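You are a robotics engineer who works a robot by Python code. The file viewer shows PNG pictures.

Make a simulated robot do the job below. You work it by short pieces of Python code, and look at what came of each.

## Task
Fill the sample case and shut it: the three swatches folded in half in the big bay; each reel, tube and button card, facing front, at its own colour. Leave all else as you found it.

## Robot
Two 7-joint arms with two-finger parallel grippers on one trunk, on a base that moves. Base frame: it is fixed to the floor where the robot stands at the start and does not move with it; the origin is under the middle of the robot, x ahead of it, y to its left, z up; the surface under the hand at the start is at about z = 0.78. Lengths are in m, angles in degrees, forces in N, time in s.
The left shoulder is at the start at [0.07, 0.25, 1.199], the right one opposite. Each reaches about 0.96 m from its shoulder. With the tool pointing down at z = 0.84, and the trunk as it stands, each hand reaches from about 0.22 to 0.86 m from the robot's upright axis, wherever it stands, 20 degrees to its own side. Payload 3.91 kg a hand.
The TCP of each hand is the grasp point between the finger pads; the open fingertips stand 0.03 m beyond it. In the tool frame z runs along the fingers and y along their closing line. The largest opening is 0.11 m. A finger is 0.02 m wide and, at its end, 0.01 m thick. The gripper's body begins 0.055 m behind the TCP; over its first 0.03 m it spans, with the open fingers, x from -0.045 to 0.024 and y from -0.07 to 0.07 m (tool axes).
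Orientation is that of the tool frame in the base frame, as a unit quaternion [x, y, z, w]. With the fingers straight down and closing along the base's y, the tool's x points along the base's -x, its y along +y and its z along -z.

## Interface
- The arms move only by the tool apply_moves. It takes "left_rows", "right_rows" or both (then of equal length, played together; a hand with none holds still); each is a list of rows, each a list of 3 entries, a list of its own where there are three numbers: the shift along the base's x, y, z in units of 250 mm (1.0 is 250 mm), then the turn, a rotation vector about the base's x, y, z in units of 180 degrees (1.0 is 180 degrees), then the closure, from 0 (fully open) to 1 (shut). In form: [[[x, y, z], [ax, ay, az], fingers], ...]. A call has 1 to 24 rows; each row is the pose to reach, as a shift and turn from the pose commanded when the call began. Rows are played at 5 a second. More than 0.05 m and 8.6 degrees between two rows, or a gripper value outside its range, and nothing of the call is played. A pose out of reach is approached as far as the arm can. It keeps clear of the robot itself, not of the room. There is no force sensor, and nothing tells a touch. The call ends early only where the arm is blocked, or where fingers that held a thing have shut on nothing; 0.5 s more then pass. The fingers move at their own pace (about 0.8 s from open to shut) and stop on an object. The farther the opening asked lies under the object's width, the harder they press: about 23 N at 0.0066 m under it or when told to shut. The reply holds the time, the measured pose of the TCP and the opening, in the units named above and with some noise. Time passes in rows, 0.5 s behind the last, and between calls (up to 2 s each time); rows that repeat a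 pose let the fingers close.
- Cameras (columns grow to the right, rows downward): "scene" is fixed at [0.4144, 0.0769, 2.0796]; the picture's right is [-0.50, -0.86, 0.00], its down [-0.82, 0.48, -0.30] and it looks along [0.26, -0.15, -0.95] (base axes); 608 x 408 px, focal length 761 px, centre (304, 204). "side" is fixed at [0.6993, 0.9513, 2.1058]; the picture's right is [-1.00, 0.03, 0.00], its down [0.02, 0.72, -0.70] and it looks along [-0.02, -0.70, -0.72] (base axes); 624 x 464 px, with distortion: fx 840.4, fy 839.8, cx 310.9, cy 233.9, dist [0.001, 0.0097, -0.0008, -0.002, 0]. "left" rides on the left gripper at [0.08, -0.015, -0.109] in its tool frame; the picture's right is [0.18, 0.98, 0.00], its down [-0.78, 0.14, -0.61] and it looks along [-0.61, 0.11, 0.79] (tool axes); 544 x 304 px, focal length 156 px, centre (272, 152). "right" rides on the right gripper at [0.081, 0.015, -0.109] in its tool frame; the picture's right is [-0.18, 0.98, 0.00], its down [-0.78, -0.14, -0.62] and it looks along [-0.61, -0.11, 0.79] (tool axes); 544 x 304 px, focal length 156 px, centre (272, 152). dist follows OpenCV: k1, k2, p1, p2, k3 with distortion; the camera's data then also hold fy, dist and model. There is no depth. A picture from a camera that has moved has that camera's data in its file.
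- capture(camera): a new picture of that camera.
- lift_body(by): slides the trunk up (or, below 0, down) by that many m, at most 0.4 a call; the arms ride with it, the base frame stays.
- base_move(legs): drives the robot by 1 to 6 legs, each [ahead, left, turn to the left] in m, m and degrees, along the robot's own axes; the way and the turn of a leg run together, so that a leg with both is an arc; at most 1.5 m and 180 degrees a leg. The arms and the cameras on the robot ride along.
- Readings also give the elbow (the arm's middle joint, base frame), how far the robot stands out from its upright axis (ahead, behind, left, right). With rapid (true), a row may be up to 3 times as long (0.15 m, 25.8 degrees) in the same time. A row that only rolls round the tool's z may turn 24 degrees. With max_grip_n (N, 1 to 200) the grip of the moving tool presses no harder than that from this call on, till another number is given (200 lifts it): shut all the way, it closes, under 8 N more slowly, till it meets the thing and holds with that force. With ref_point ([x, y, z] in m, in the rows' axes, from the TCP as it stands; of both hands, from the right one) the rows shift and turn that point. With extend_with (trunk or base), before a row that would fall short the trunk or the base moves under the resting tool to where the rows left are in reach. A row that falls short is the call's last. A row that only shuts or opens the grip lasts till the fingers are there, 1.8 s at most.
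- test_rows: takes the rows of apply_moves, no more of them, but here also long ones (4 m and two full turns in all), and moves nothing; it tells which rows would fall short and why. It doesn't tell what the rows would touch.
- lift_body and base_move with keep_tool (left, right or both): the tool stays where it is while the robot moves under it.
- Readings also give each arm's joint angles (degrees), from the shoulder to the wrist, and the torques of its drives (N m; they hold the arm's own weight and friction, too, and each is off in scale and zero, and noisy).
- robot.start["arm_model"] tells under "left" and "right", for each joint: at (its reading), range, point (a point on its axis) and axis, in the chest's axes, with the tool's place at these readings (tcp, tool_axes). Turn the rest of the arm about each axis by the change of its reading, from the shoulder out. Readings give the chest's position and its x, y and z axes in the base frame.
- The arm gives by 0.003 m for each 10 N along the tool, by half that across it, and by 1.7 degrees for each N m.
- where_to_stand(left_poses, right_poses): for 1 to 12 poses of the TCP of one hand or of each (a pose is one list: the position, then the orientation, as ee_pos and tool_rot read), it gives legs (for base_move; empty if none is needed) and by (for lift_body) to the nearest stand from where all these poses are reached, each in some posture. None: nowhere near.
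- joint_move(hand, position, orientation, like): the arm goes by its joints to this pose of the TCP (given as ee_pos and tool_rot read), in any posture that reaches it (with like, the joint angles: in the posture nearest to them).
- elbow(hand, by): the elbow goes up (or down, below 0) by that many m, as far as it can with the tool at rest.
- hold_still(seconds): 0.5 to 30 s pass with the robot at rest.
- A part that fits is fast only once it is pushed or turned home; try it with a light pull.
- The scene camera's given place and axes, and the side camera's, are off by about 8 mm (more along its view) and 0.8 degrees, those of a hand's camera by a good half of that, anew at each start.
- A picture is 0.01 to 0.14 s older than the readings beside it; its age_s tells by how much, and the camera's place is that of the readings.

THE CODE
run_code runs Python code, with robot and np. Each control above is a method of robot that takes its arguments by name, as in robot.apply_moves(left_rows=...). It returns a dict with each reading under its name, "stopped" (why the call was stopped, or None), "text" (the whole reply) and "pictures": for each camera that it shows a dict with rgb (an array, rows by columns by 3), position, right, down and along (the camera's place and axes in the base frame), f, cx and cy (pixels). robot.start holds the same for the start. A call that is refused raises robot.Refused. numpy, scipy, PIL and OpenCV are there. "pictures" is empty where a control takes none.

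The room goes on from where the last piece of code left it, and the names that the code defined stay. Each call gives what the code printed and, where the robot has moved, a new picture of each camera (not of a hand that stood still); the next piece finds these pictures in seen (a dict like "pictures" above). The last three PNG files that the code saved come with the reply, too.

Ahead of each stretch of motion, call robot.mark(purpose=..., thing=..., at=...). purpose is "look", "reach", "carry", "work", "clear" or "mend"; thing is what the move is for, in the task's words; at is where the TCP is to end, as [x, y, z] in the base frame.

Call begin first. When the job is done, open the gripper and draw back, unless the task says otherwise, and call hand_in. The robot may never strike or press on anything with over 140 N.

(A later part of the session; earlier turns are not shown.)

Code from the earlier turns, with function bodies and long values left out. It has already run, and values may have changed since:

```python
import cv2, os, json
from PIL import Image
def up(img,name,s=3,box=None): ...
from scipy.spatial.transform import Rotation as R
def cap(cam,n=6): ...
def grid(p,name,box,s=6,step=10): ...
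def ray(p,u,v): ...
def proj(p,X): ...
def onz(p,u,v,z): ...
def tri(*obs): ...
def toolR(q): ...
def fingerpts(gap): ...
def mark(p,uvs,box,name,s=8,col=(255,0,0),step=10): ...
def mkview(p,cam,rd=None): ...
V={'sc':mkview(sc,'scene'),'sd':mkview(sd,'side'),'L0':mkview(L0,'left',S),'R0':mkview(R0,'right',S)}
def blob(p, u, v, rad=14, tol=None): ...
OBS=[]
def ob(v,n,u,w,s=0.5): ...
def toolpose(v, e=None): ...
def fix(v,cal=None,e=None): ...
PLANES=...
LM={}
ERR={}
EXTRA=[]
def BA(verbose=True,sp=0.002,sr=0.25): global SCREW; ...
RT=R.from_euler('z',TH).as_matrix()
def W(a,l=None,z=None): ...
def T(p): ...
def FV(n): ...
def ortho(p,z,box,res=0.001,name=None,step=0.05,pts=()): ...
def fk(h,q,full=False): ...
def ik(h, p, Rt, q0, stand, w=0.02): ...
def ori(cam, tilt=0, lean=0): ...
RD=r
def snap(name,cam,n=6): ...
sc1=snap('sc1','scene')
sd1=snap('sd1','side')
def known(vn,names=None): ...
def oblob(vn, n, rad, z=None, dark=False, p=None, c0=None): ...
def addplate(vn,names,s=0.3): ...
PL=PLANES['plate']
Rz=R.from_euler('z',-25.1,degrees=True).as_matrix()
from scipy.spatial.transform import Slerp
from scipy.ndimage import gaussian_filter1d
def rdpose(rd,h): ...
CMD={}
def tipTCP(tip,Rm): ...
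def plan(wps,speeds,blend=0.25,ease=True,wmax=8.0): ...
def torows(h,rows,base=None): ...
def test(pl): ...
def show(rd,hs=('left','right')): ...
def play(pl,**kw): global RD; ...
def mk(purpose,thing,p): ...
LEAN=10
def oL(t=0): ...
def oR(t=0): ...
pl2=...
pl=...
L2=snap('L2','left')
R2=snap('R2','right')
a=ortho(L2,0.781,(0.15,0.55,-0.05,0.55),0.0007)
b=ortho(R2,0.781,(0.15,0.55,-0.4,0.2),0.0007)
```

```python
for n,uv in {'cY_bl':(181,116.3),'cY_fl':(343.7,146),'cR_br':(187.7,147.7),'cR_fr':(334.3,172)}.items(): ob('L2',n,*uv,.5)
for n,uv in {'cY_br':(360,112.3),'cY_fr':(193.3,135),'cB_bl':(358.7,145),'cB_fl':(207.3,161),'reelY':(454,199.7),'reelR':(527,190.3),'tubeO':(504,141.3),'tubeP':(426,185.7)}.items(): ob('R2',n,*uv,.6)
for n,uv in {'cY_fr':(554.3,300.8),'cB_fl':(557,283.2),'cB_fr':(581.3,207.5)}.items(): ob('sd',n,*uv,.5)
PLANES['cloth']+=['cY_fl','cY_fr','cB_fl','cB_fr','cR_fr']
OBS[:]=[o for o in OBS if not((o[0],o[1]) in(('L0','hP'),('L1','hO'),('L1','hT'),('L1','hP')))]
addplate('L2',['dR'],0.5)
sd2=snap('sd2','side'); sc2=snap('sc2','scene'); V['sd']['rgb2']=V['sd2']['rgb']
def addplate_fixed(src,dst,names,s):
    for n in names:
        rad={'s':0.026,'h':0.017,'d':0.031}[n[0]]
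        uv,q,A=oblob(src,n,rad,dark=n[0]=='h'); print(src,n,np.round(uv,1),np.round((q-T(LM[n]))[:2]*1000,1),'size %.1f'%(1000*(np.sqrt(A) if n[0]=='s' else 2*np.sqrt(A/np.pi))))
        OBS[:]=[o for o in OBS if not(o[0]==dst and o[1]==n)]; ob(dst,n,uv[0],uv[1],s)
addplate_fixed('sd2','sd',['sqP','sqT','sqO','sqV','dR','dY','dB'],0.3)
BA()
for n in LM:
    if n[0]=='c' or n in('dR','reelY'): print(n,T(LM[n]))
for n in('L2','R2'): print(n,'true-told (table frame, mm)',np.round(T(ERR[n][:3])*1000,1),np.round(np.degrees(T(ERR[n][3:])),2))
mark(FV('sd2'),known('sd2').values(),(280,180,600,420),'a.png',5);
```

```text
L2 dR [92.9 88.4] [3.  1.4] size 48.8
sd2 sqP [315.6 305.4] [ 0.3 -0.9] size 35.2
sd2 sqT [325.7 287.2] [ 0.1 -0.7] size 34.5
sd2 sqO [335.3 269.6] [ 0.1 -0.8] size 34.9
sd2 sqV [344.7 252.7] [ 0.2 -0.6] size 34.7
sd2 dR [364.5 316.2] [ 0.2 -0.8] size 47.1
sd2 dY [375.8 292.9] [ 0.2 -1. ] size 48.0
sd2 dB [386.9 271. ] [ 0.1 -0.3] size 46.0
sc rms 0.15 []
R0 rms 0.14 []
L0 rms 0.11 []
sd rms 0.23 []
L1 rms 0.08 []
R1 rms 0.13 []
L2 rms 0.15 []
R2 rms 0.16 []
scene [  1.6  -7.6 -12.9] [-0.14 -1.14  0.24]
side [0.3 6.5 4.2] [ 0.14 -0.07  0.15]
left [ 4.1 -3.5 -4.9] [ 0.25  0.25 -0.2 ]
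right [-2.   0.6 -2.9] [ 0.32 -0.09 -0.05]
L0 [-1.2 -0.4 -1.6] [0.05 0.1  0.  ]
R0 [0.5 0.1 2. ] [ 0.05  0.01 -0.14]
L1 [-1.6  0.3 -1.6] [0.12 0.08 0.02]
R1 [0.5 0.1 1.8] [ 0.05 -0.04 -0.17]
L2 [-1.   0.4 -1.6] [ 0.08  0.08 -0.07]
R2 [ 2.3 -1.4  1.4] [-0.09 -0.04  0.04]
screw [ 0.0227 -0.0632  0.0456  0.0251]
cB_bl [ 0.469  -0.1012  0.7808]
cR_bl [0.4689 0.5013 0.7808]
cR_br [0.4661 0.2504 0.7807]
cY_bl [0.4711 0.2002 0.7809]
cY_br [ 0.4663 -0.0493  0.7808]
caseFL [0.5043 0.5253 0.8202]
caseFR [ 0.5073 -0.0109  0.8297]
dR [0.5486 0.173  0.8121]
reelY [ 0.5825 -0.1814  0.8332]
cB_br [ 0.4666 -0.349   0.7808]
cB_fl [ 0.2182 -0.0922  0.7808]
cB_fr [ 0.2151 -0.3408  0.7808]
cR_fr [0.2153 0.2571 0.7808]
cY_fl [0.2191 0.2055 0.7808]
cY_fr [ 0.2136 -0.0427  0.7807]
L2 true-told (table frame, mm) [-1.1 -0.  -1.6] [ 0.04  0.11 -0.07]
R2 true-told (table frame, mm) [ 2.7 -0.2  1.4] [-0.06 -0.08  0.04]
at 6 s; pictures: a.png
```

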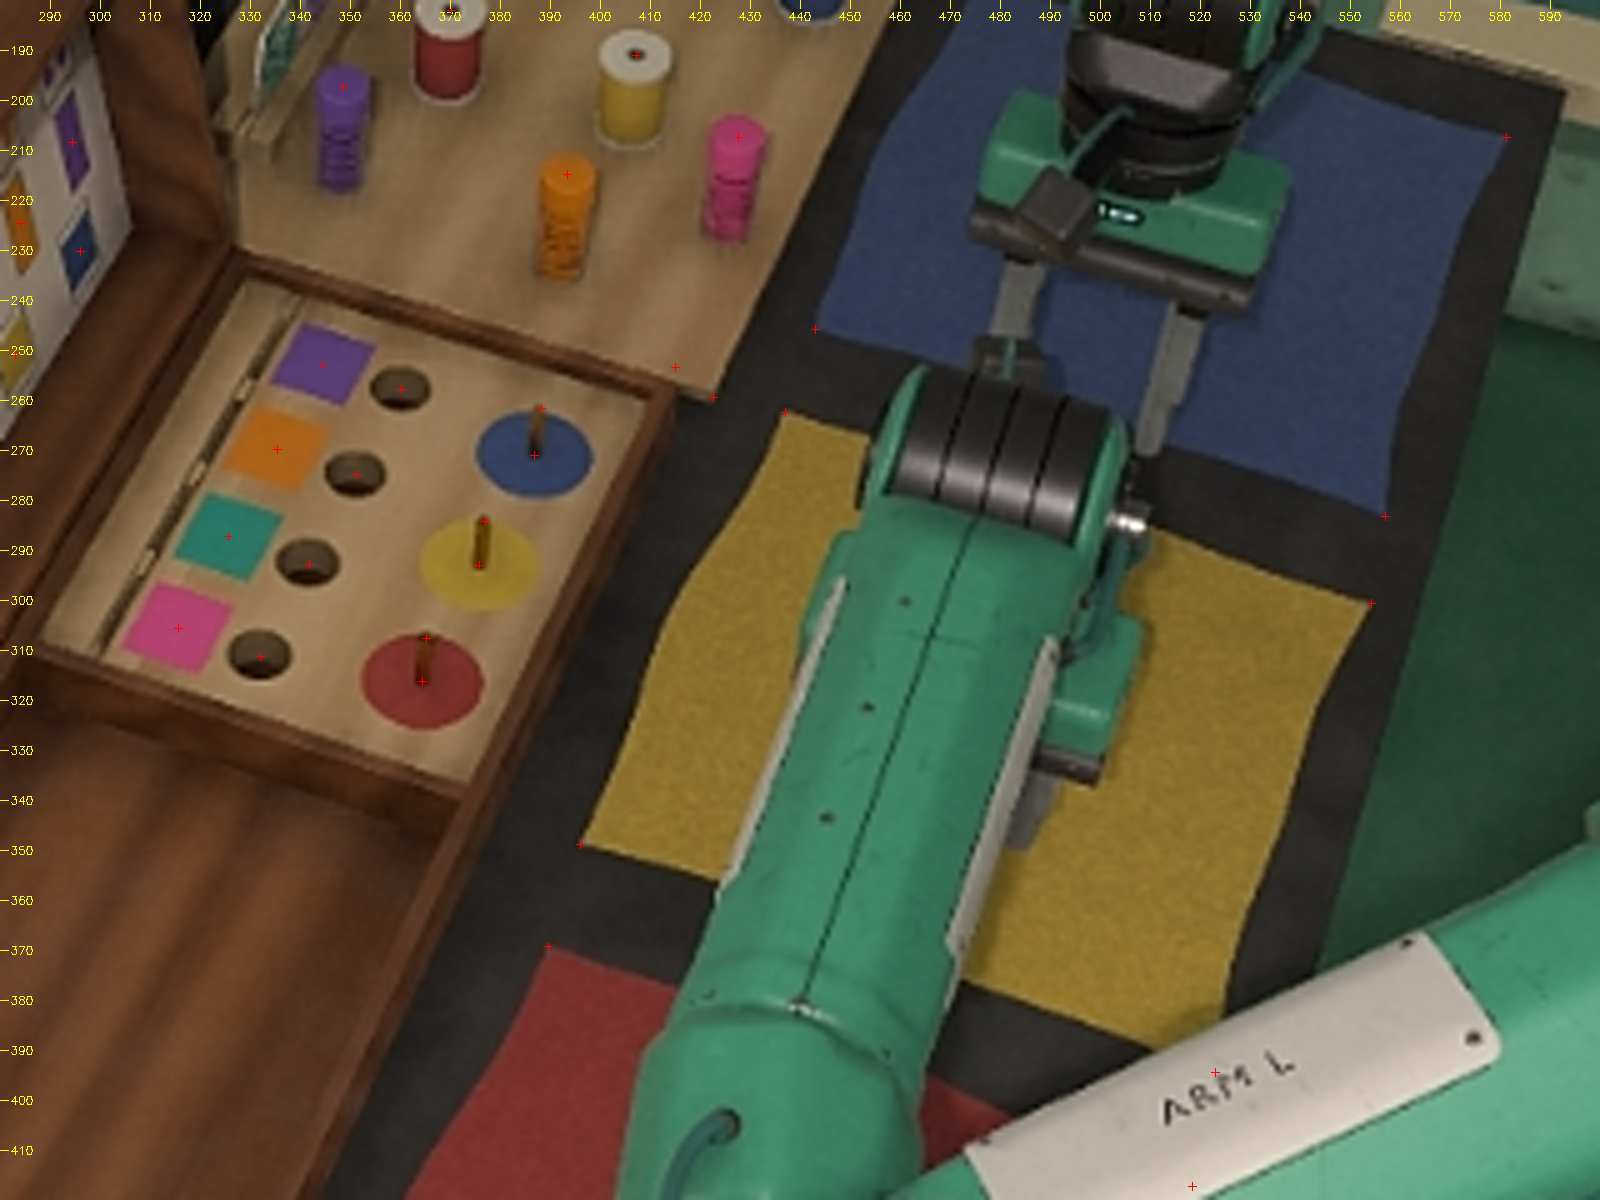

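```python
OFF={'left':np.array([-0.0017,0.0007,-0.0009]),'right':np.array([0.0022,0.0007,0.0019])}  # true minus commanded
def two(tl,tr,t,g,off=True):
    return {'left':(tipTCP(tl,oL(t))-OFF['left']*off,oL(t),g),'right':(tipTCP(tr,oR(t))-OFF['right']*off,oR(t),g)}
def seq(*ws): return {h:[w[h] for w in ws] for h in ws[0]}
pl=plan(seq(two((0.346,0.176,0.795),(0.341,-0.028,0.795),0,0.05),two((0.346,0.176,0.780),(0.341,-0.028,0.780),0,0.05)),[0.03,0.01])
mk('reach','yellow swatch',pl['right'][-1][0]); play(pl)
def both(name='a.png',box=(150,40,400,200),s=4,n=3):
    l=cap('left',n); r=cap('right',n); a=mark(l,[],box,name,s,step=20); b=mark(r,[],box,name,s,step=20); Image.fromarray(np.vstack([a,b])).save(name); return l,r
both(s=5);
```

```text
t 7.4 rows 6 chest z 1.1999
left at [0.3463 0.1808 0.8145] err mm [-1.4  0.3  4.1] deg [ 0.1 -0.2  0.2] gap 0.0502 q [60.3, 41.5, -92.9, 125.7, -121.0, 75.2, -3.6] tq [17.33, -0.55, 5.85, 3.89, 0.43, -0.17, -0.2]
right at [ 0.3382 -0.0334  0.8127] err mm [-0.6  0.5  5.1] deg [-0.  -0.1 -0.1] gap 0.0498 q [62.0, 43.4, -95.7, 127.1, -121.1, 73.2, -3.5] tq [16.58, 5.74, 4.53, 2.65, 0.01, -0.4, -0.08]
at 7 s; pictures: scene, right, left, side, a.png
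```

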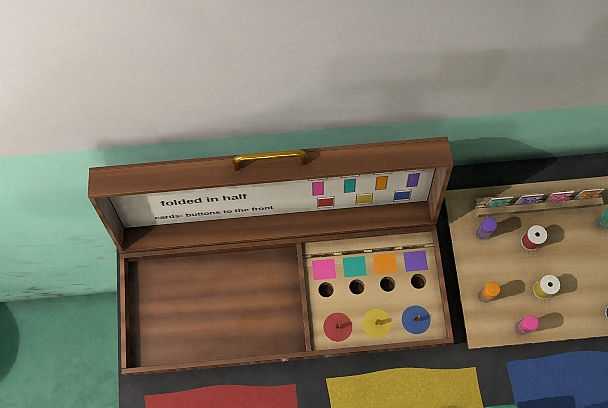

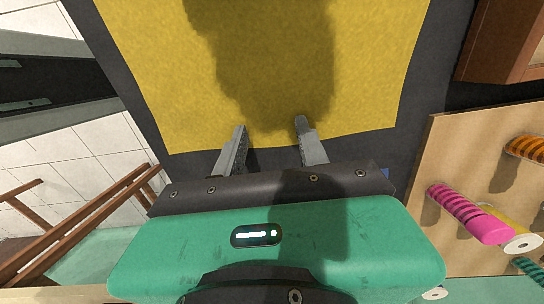

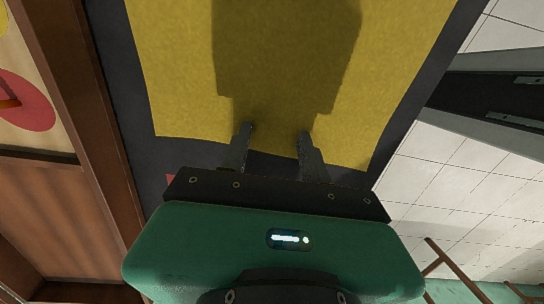

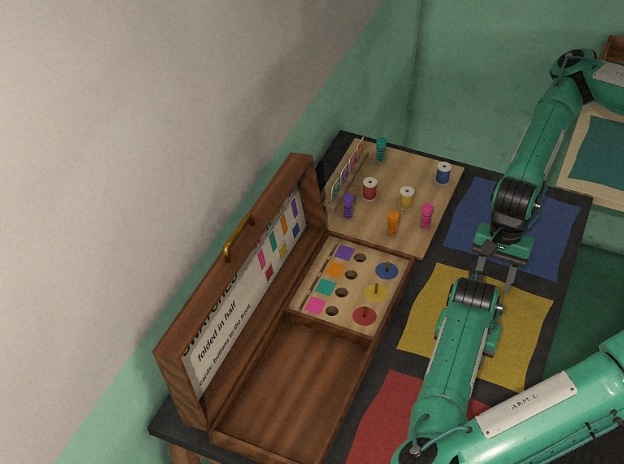

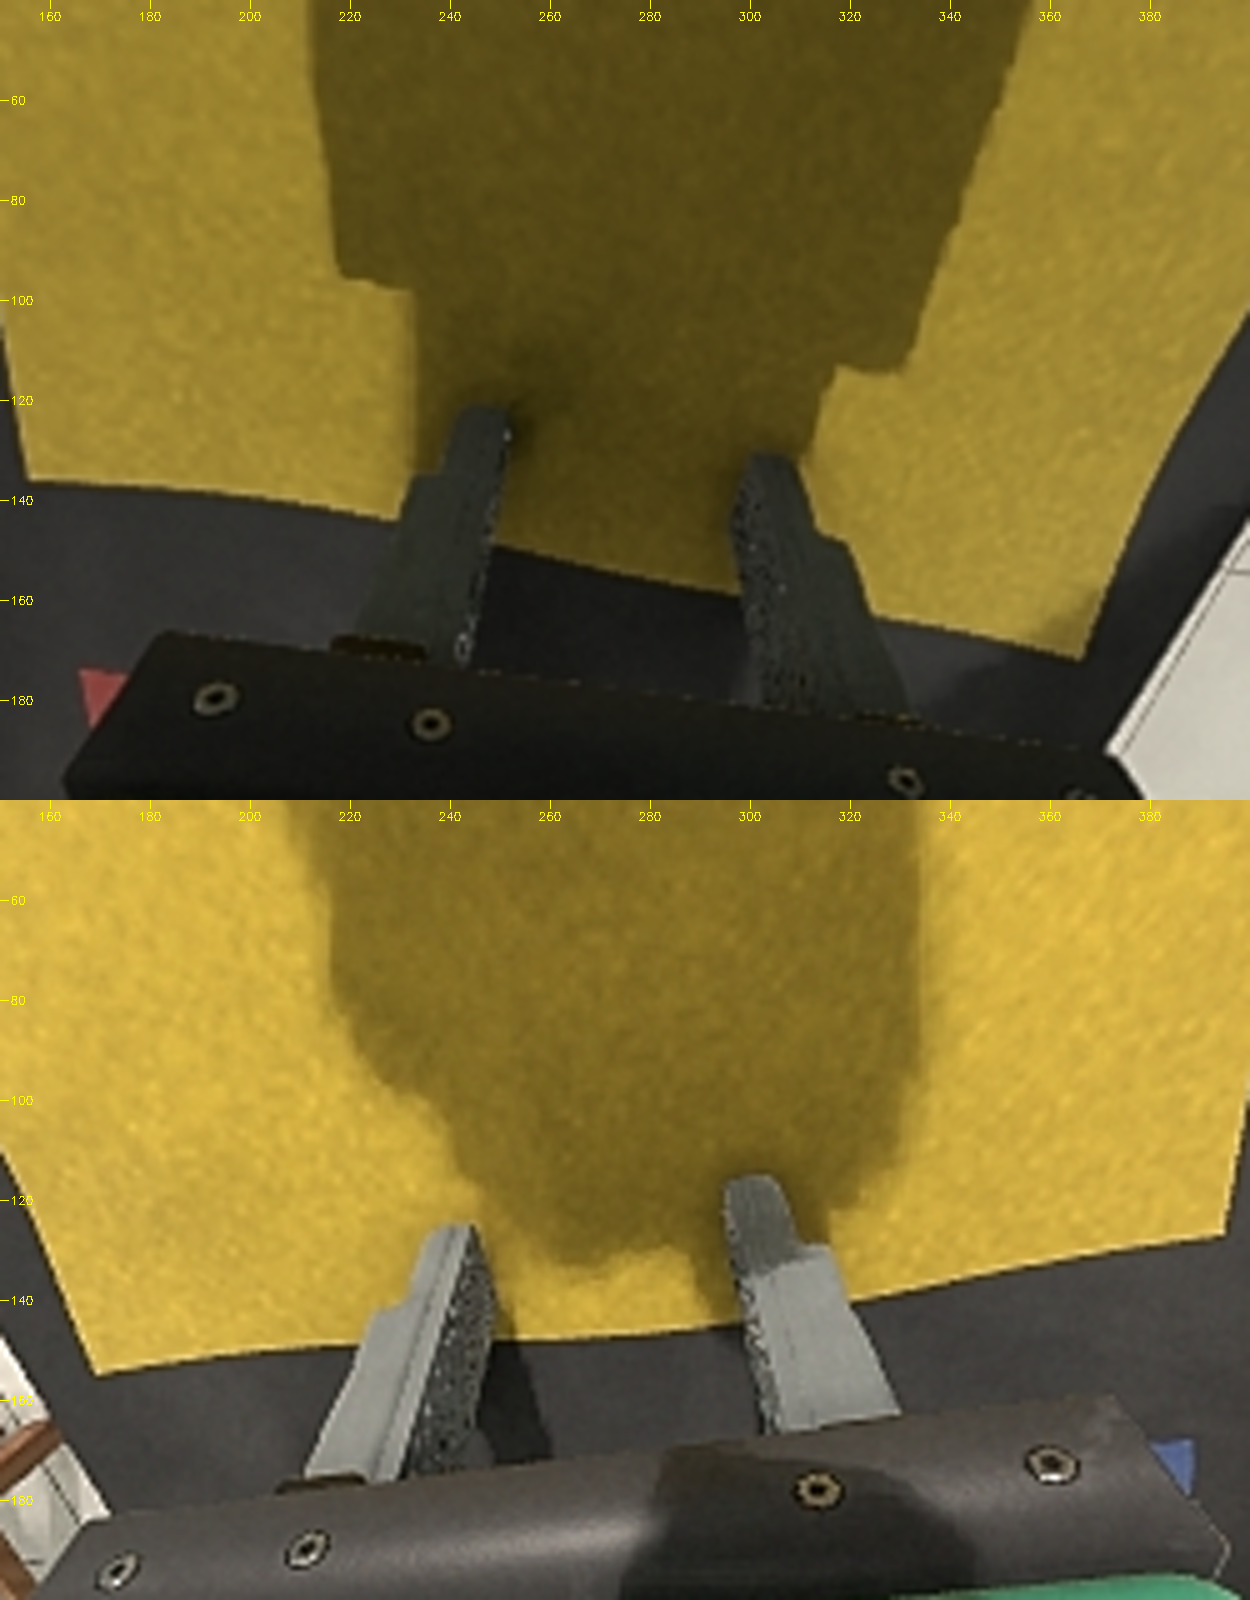

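```python
def rel(h,d=(0,0,0),g=None,Rm=None): return (CMD[h][0]+np.array(d),CMD[h][1] if Rm is None else Rm,CMD[h][2] if g is None else g)
mk('work','yellow swatch',CMD['right'][0])
gs=[0.04,0.028,0.016,0.004,0,0]
pl={'left':[rel('left',(0,0,0.001),g) for g in gs],'right':[rel('right',(0,0,0.002),g) for g in gs]}
play(pl); both(s=5);
```

```text
t 14.9 rows 6 chest z 1.1987
left at [0.3462 0.181  0.8145] err mm [-1.5  0.5  3.1] deg [-0.2 -0.2 -0.2] gap 0.002 q [60.4, 41.7, -92.8, 125.9, -120.8, 75.0, -4.1] tq [18.71, 0.64, 6.64, 3.28, -0.31, 0.23, -0.03]
right at [ 0.3384 -0.033   0.8128] err mm [-0.4  0.9  3.2] deg [ 0.2 -0.1  0. ] gap 0.002 q [63.1, 43.4, -96.7, 127.2, -120.7, 72.4, -3.2] tq [19.79, 7.64, 5.62, 3.11, -0.07, 0.46, -0.03]
at 15 s; pictures: scene, right, left, side, a.png
```

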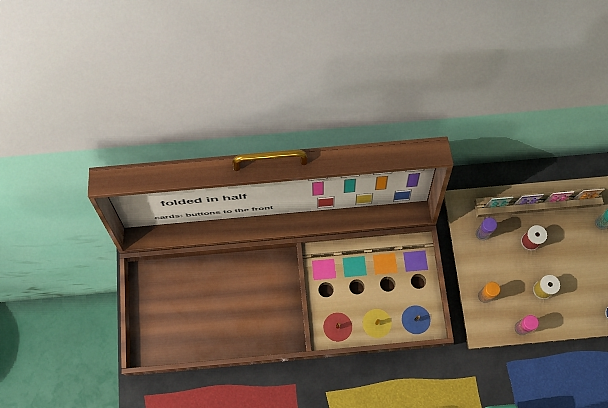

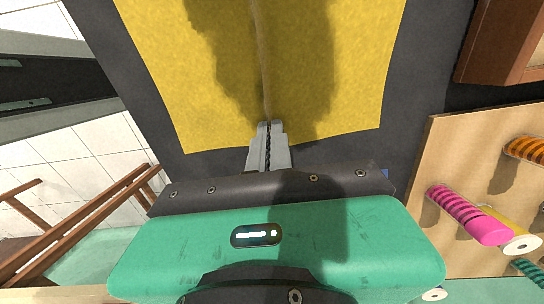

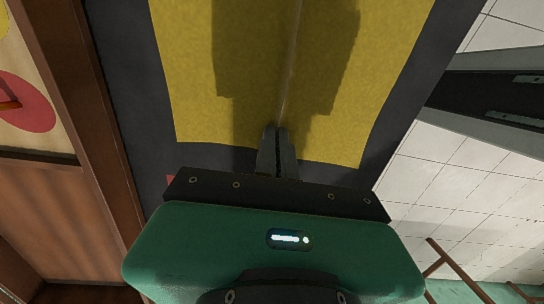

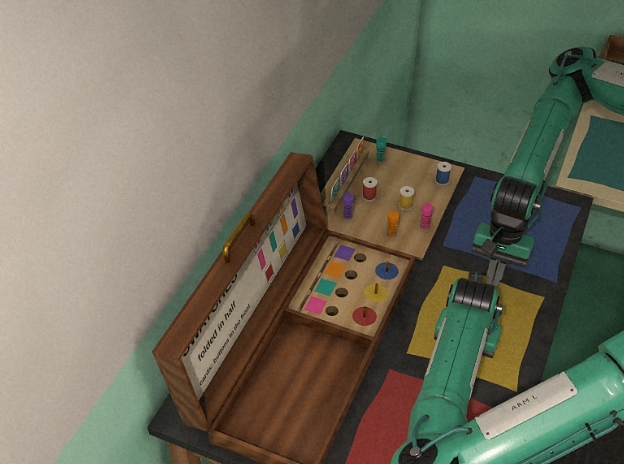

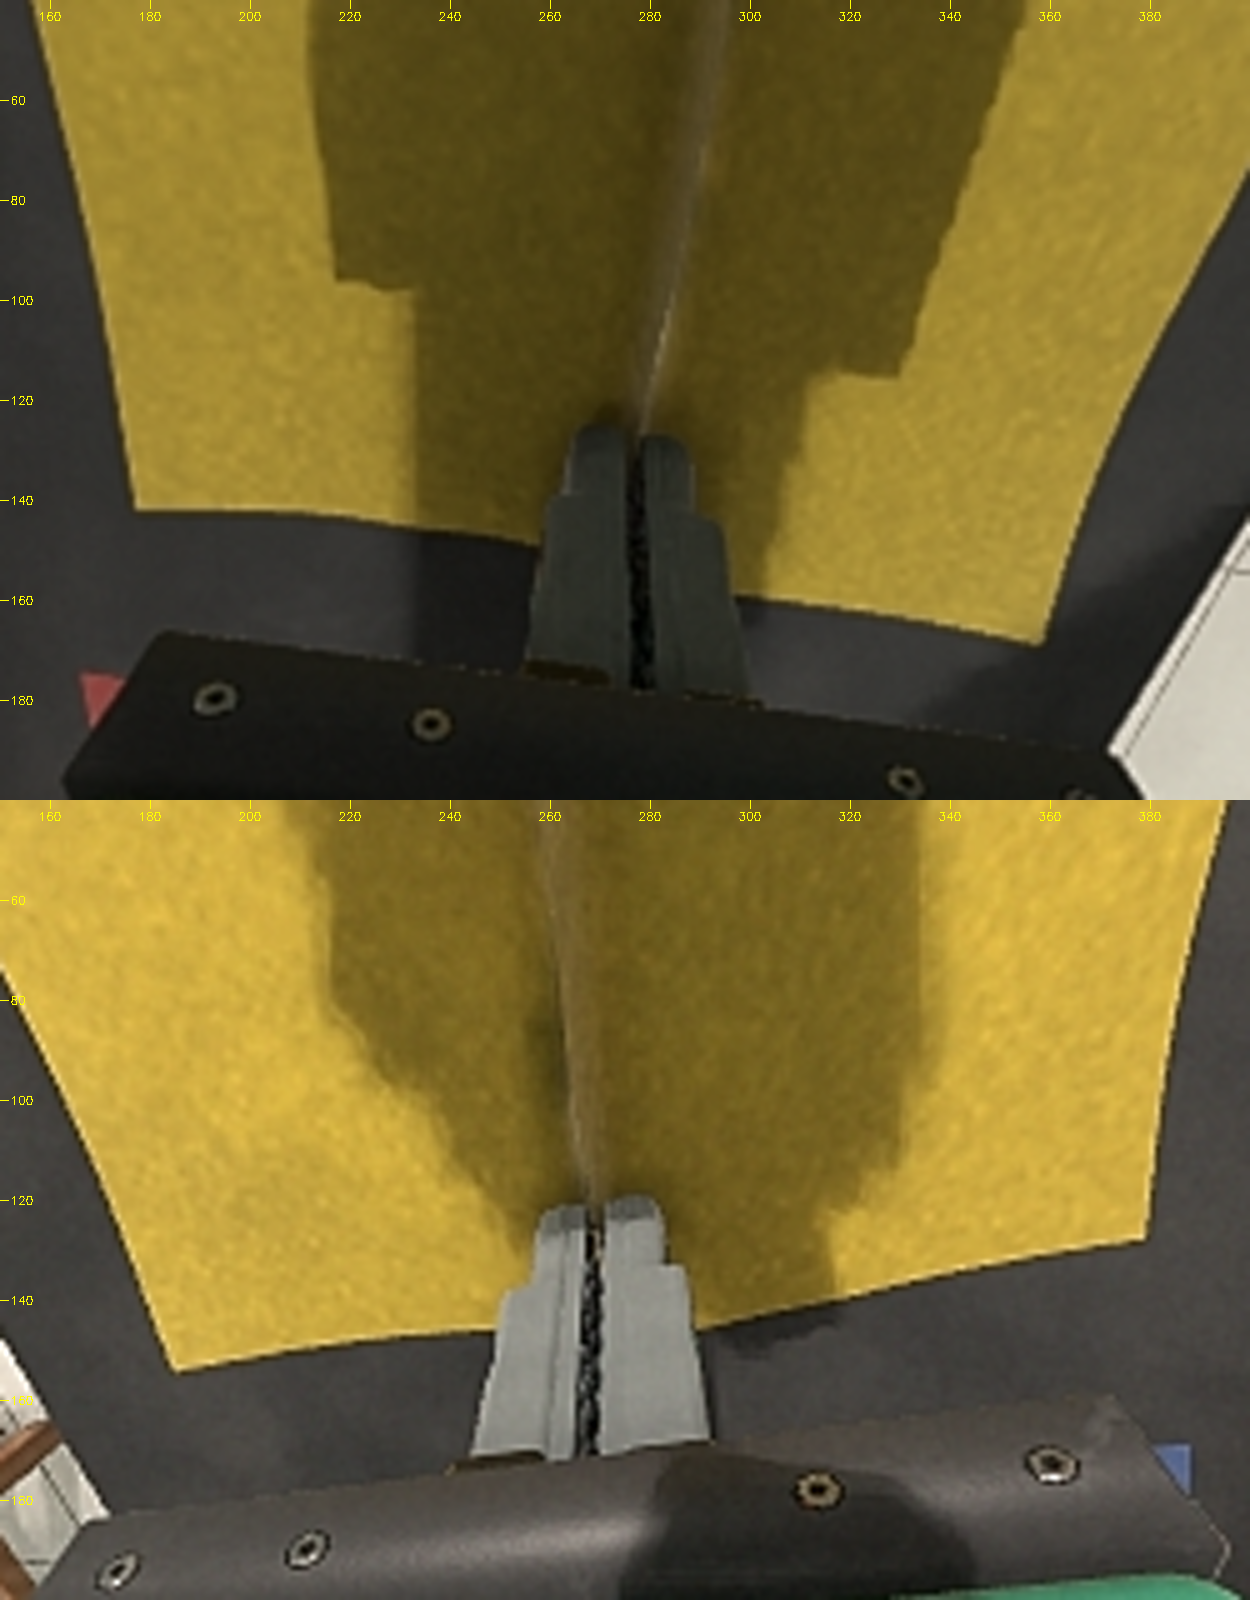

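```python
def live(cam,n=3,e=None):
    p=cap(cam,n); p['cam']=cam; return fix(p,None,e)
l=live('left',3,ERR['L2']); r=live('right',3,ERR['R2'])
for p,uvs in((l,[(177,142),(358.5,169)]),(r,[(379,127.6),(185,154)])):
    tip=T(p['tp']+0.03*p['tR'][:,2]); c=[T(onz(p,*uv,0.781)) for uv in uvs]; print(tip,c,c[0][0]-tip[0],tip[0]-c[1][0])
s_=live('side'); ortho(s_,0.781,(0.18,0.5,-0.1,0.25),0.0004,'a.png');
ortho(live('scene'),0.787,(0.45,0.75,0.18,0.56),0.0004,'b.png');
a=ortho(FV('sd2'),0.818,(0.45,0.75,0.18,0.56),0.0004);b=ortho(FV('sc2'),0.818,(0.45,0.75,0.18,0.56),0.0004); Image.fromarray(np.hstack([a,b])).save('c.png')
```

```text
[0.3443 0.1748 0.7829] [array([0.4487, 0.2025, 0.781 ]), array([0.2329, 0.2041, 0.781 ])] 0.10438335328920834 0.11145109147605115
[ 0.3399 -0.0281  0.7848] [array([ 0.4501, -0.0465,  0.781 ]), array([ 0.2332, -0.0445,  0.781 ])] 0.11020188441007317 0.10673043123907722
at 15 s; pictures: a.png, b.png, c.png
```

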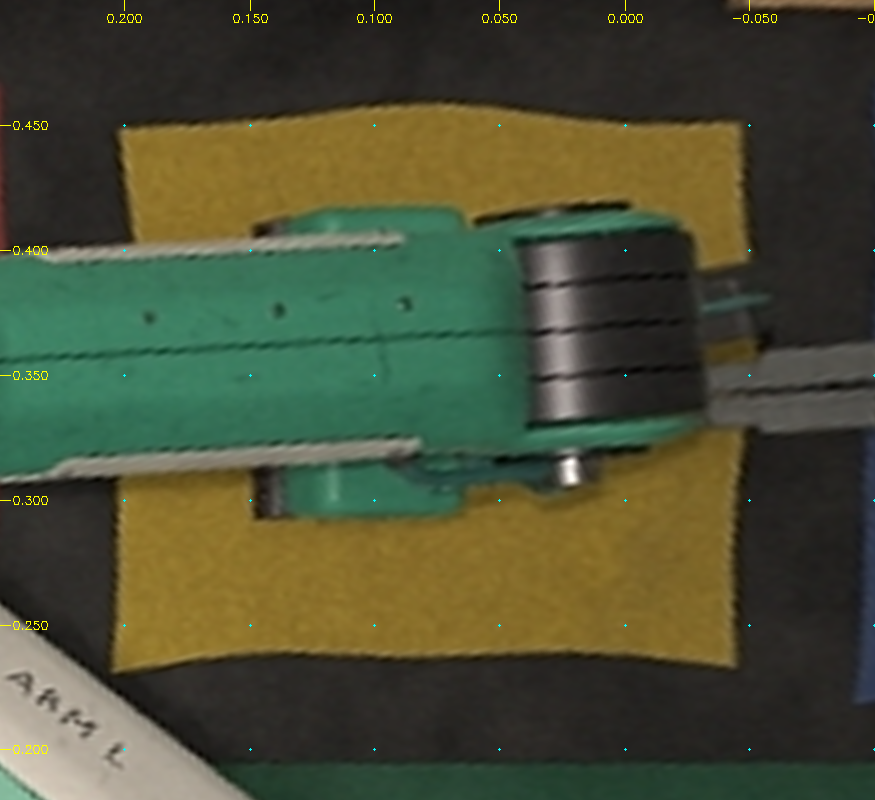

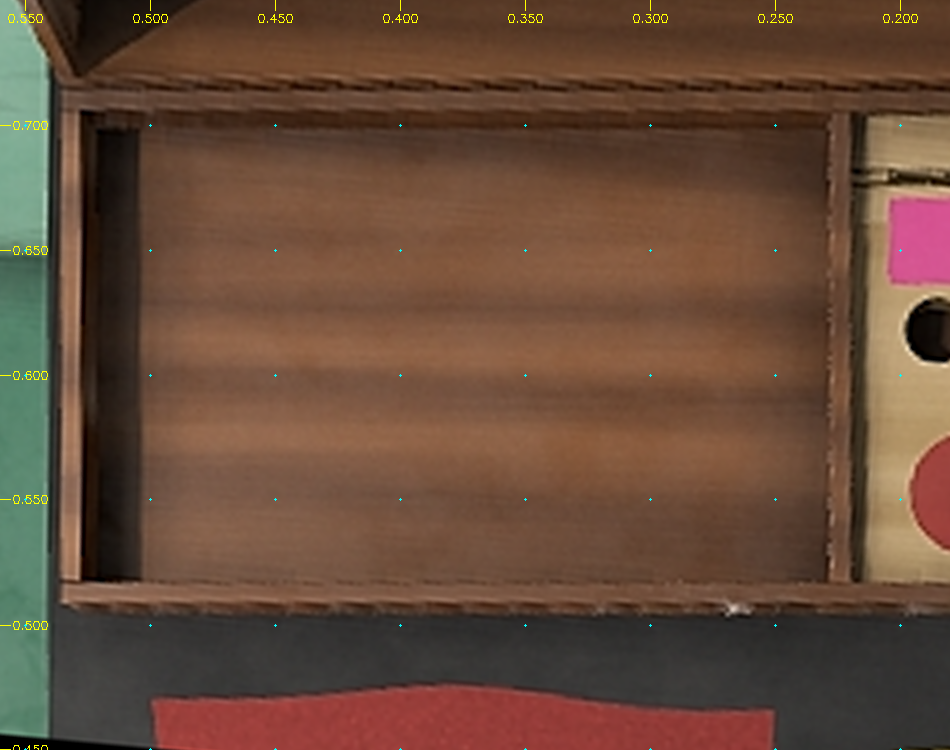

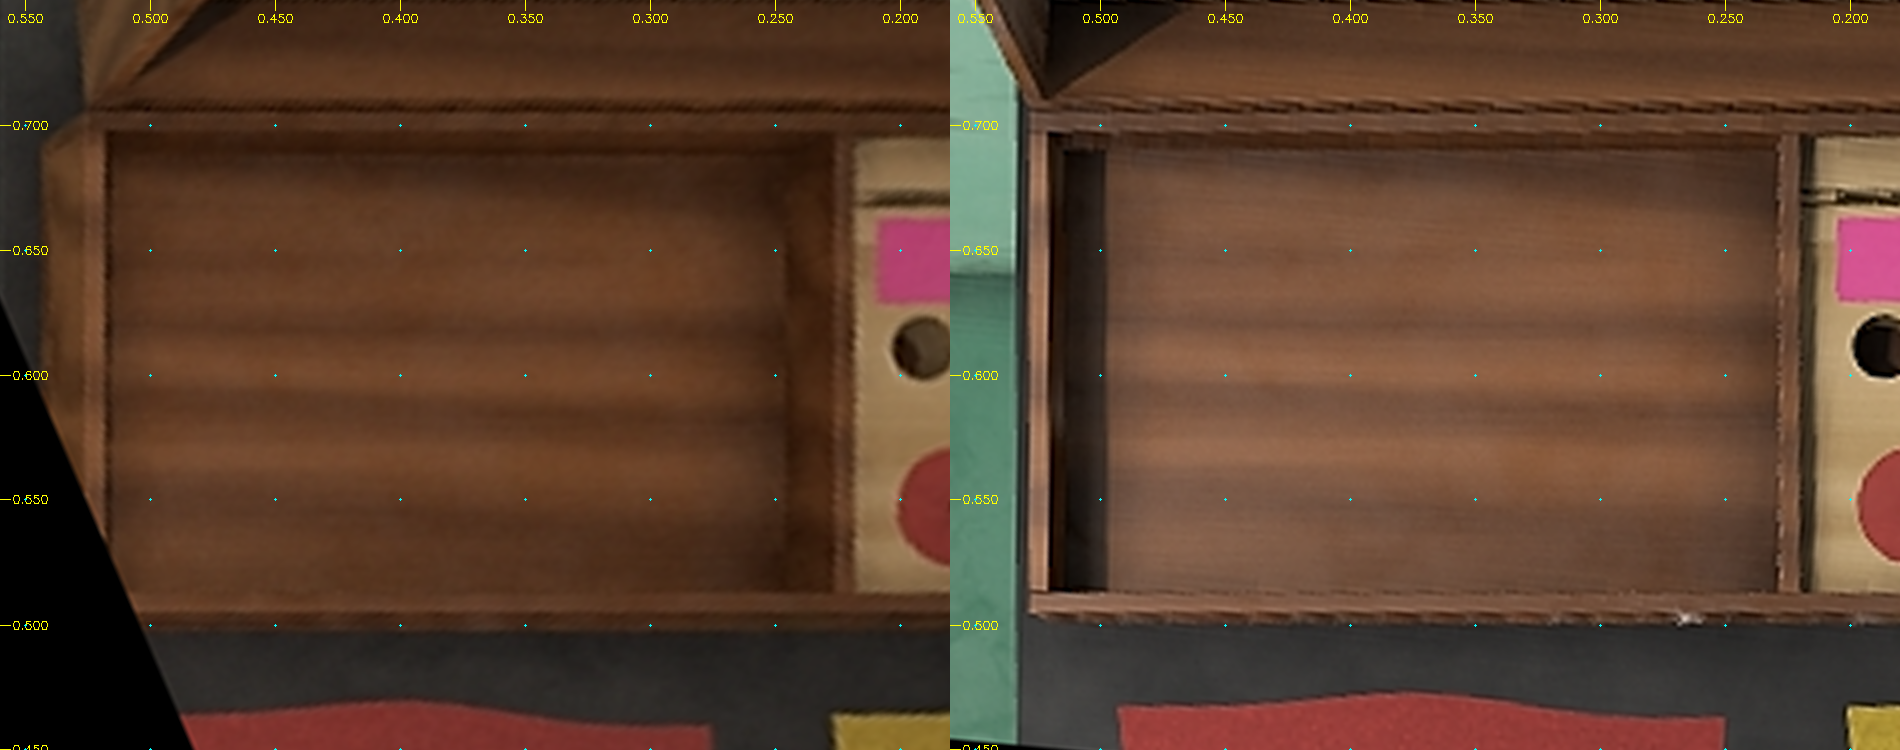

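```python
HW=0.102
def hang(a,lc,z,t,g=0,hw=None,skew=0.0):
    hw=HW if hw is None else hw
    return two((a+skew,lc+hw,z),(a-skew,lc-hw,z),t,g)
pl=plan(seq(hang(0.345,0.074,0.90,0,skew=0.002),hang(0.39,0.13,0.965,10),hang(0.60,0.36,0.965,32),hang(0.66,0.374,0.935,38)),[0.03,0.035,0.035,0.02],blend=0.35); test(pl)
mk('carry','yellow swatch',pl['right'][-1][0]); play(pl)
l,r=both(box=(0,0,544,220),s=3)
up(cap('side',3)['rgb'],'b.png',5,(200,230,480,464))
```

```text
22 rows; every row is in reach
t 20.5 rows 22 chest z 1.1983
left at [0.6428 0.4814 0.9597] err mm [-0.8  0.9  0.5] deg [ 0.2  0.3 -0.1] gap 0.002 q [70.0, 66.6, -77.2, 98.7, -112.1, 48.5, -56.4] tq [23.02, 2.98, 13.54, 1.58, -0.24, -0.36, -0.04]
right at [0.6395 0.2672 0.9566] err mm [-0.1  1.1  0.2] deg [-0.1  0.3  0. ] gap 0.002 q [81.7, -3.8, -93.0, 73.6, -133.8, 69.0, -7.1] tq [35.25, 1.47, 12.89, 0.97, -0.35, -0.11, -0.01]
at 21 s; pictures: scene, right, left, side, a.png, b.png
```

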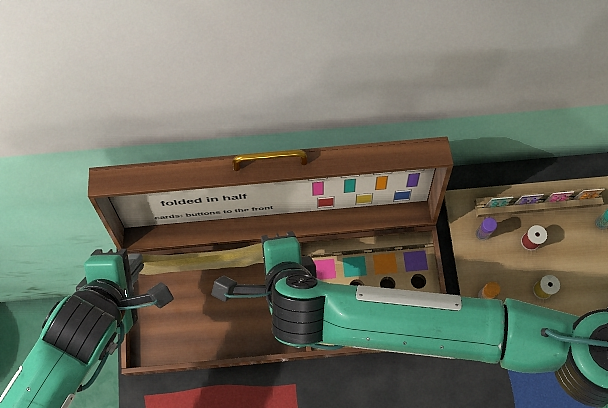

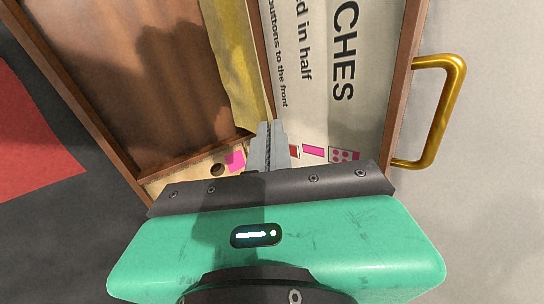

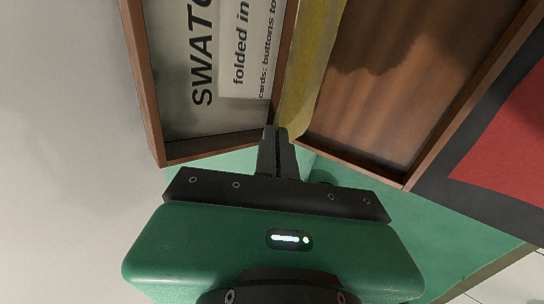

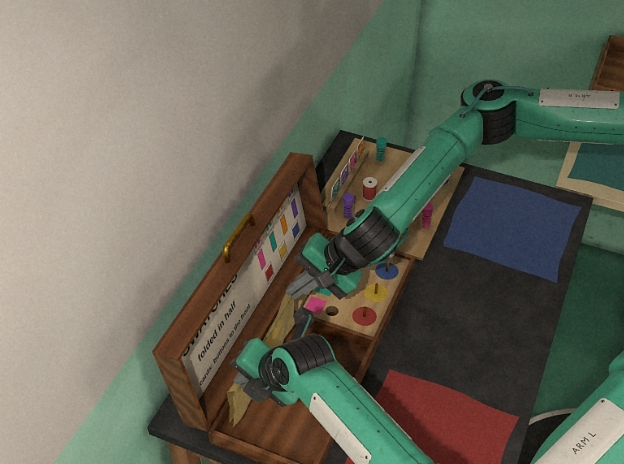

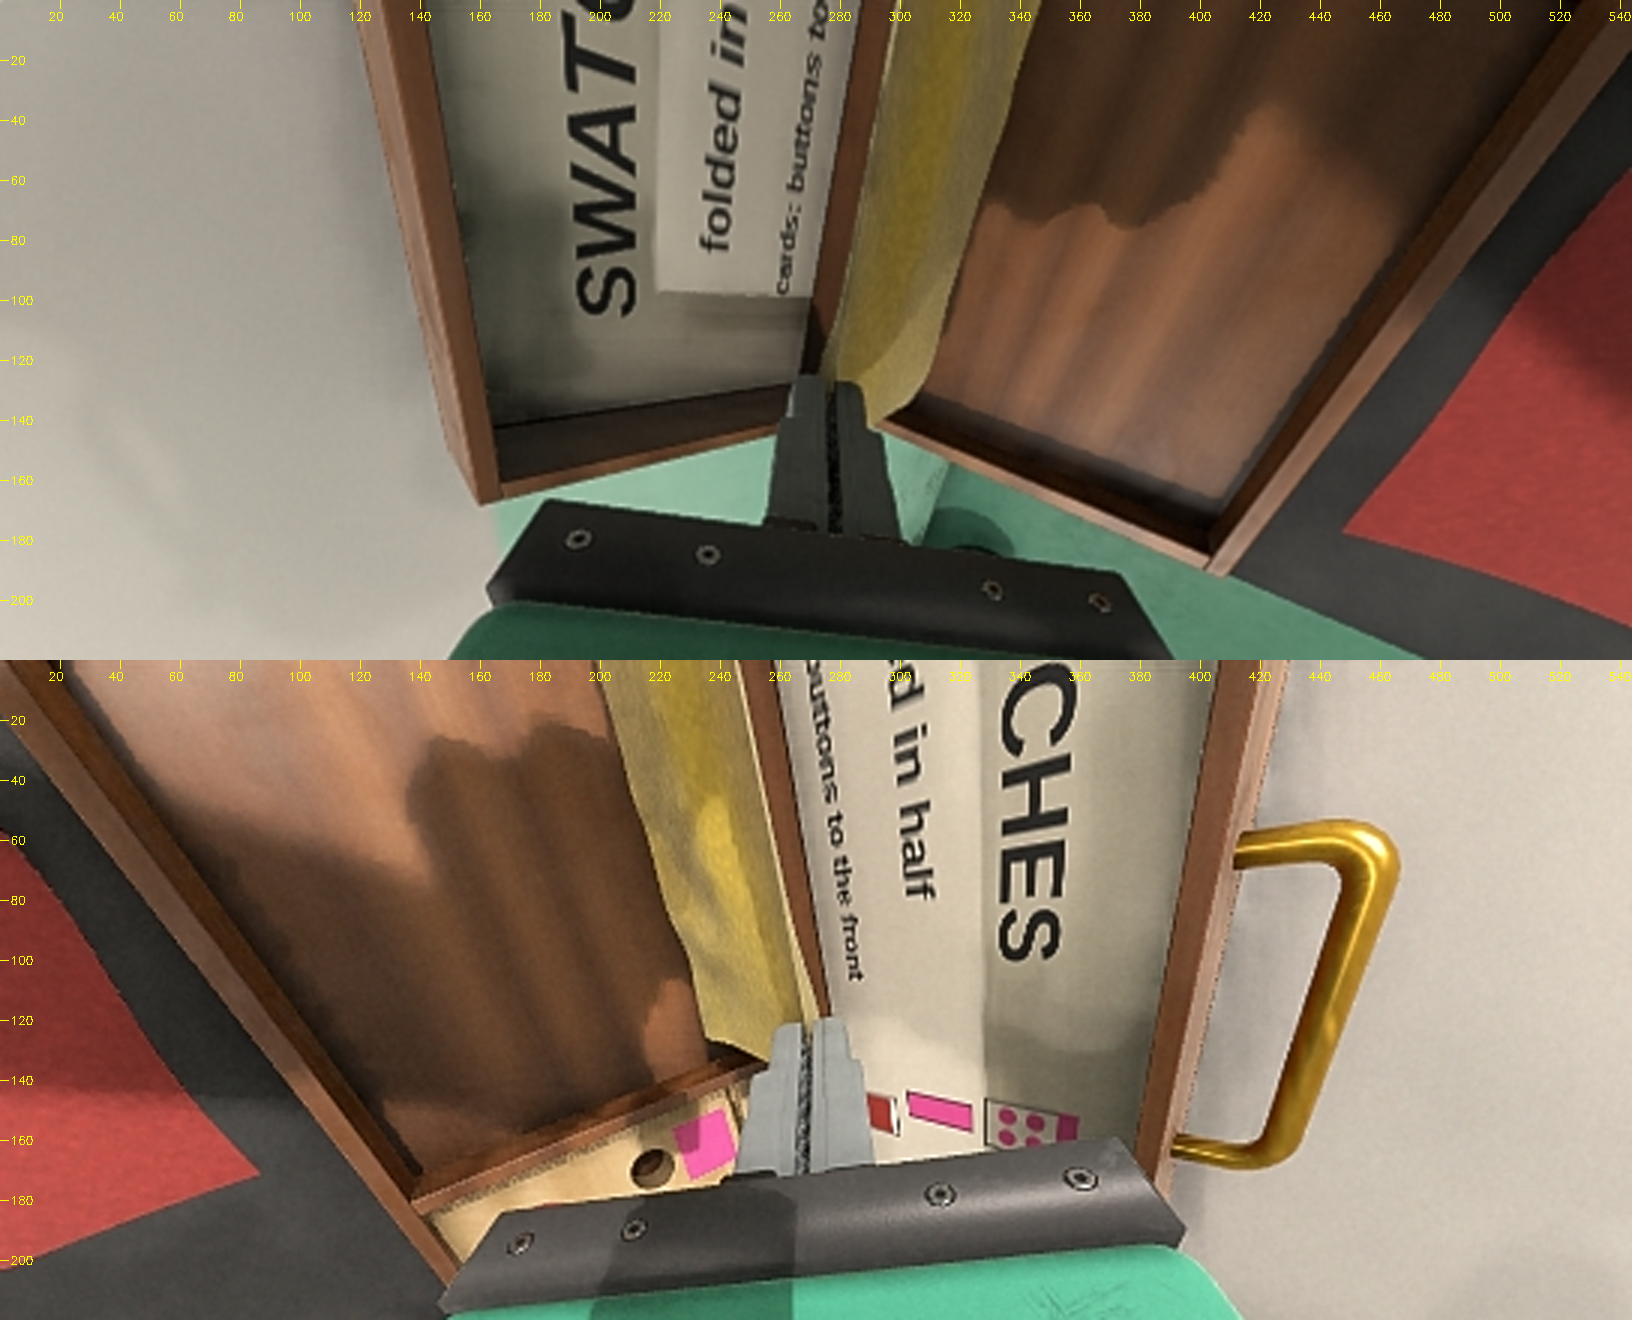

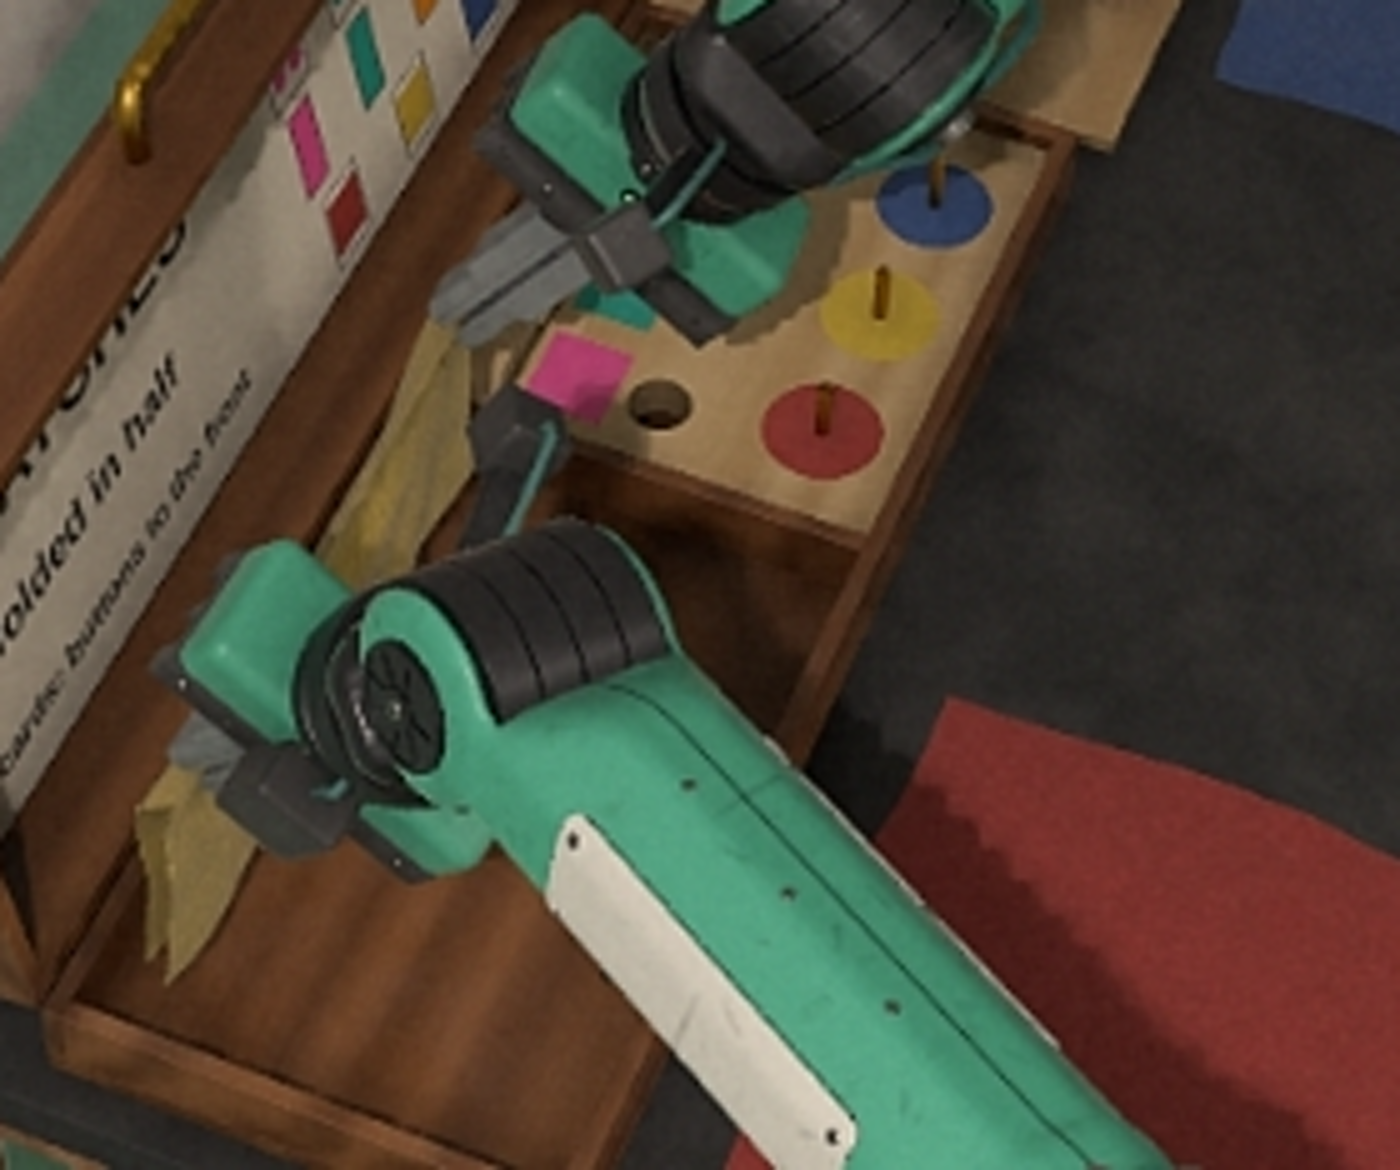

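```python
pl=plan(seq(hang(0.655,0.374,0.895,39),hang(0.615,0.374,0.848,40),hang(0.585,0.374,0.815,40),hang(0.566,0.374,0.803,40)),[0.02,0.018,0.015,0.01]); test(pl)
mk('carry','yellow swatch',pl['right'][-1][0]); play(pl)
l,r=both(box=(0,0,544,220),s=3)
up(cap('side',3)['rgb'],'b.png',5,(200,230,480,464))
ortho(live('scene'),0.79,(0.45,0.75,0.18,0.56),0.0004,'c.png');
```

```text
13 rows; every row is in reach
t 23.6 rows 13 chest z 1.1993
left at [0.5471 0.4812 0.828 ] err mm [-1.6  0.7  1.5] deg [ 0.  -0.2  0.2] gap 0.002 q [52.0, 72.7, -80.4, 107.6, -138.2, 32.4, -36.4] tq [16.07, 6.01, 11.63, 3.56, -0.54, -0.41, 0.04]
right at [0.5446 0.2668 0.8243] err mm [-0.2  0.8  0.6] deg [ 0.1  0.3 -0.1] gap 0.002 q [70.2, -3.4, -102.6, 82.4, -150.8, 69.9, 9.2] tq [31.08, -1.35, 11.15, 3.3, -0.5, 0.02, 0.03]
at 24 s; pictures: scene, right, left, side, a.png, b.png, c.png
```

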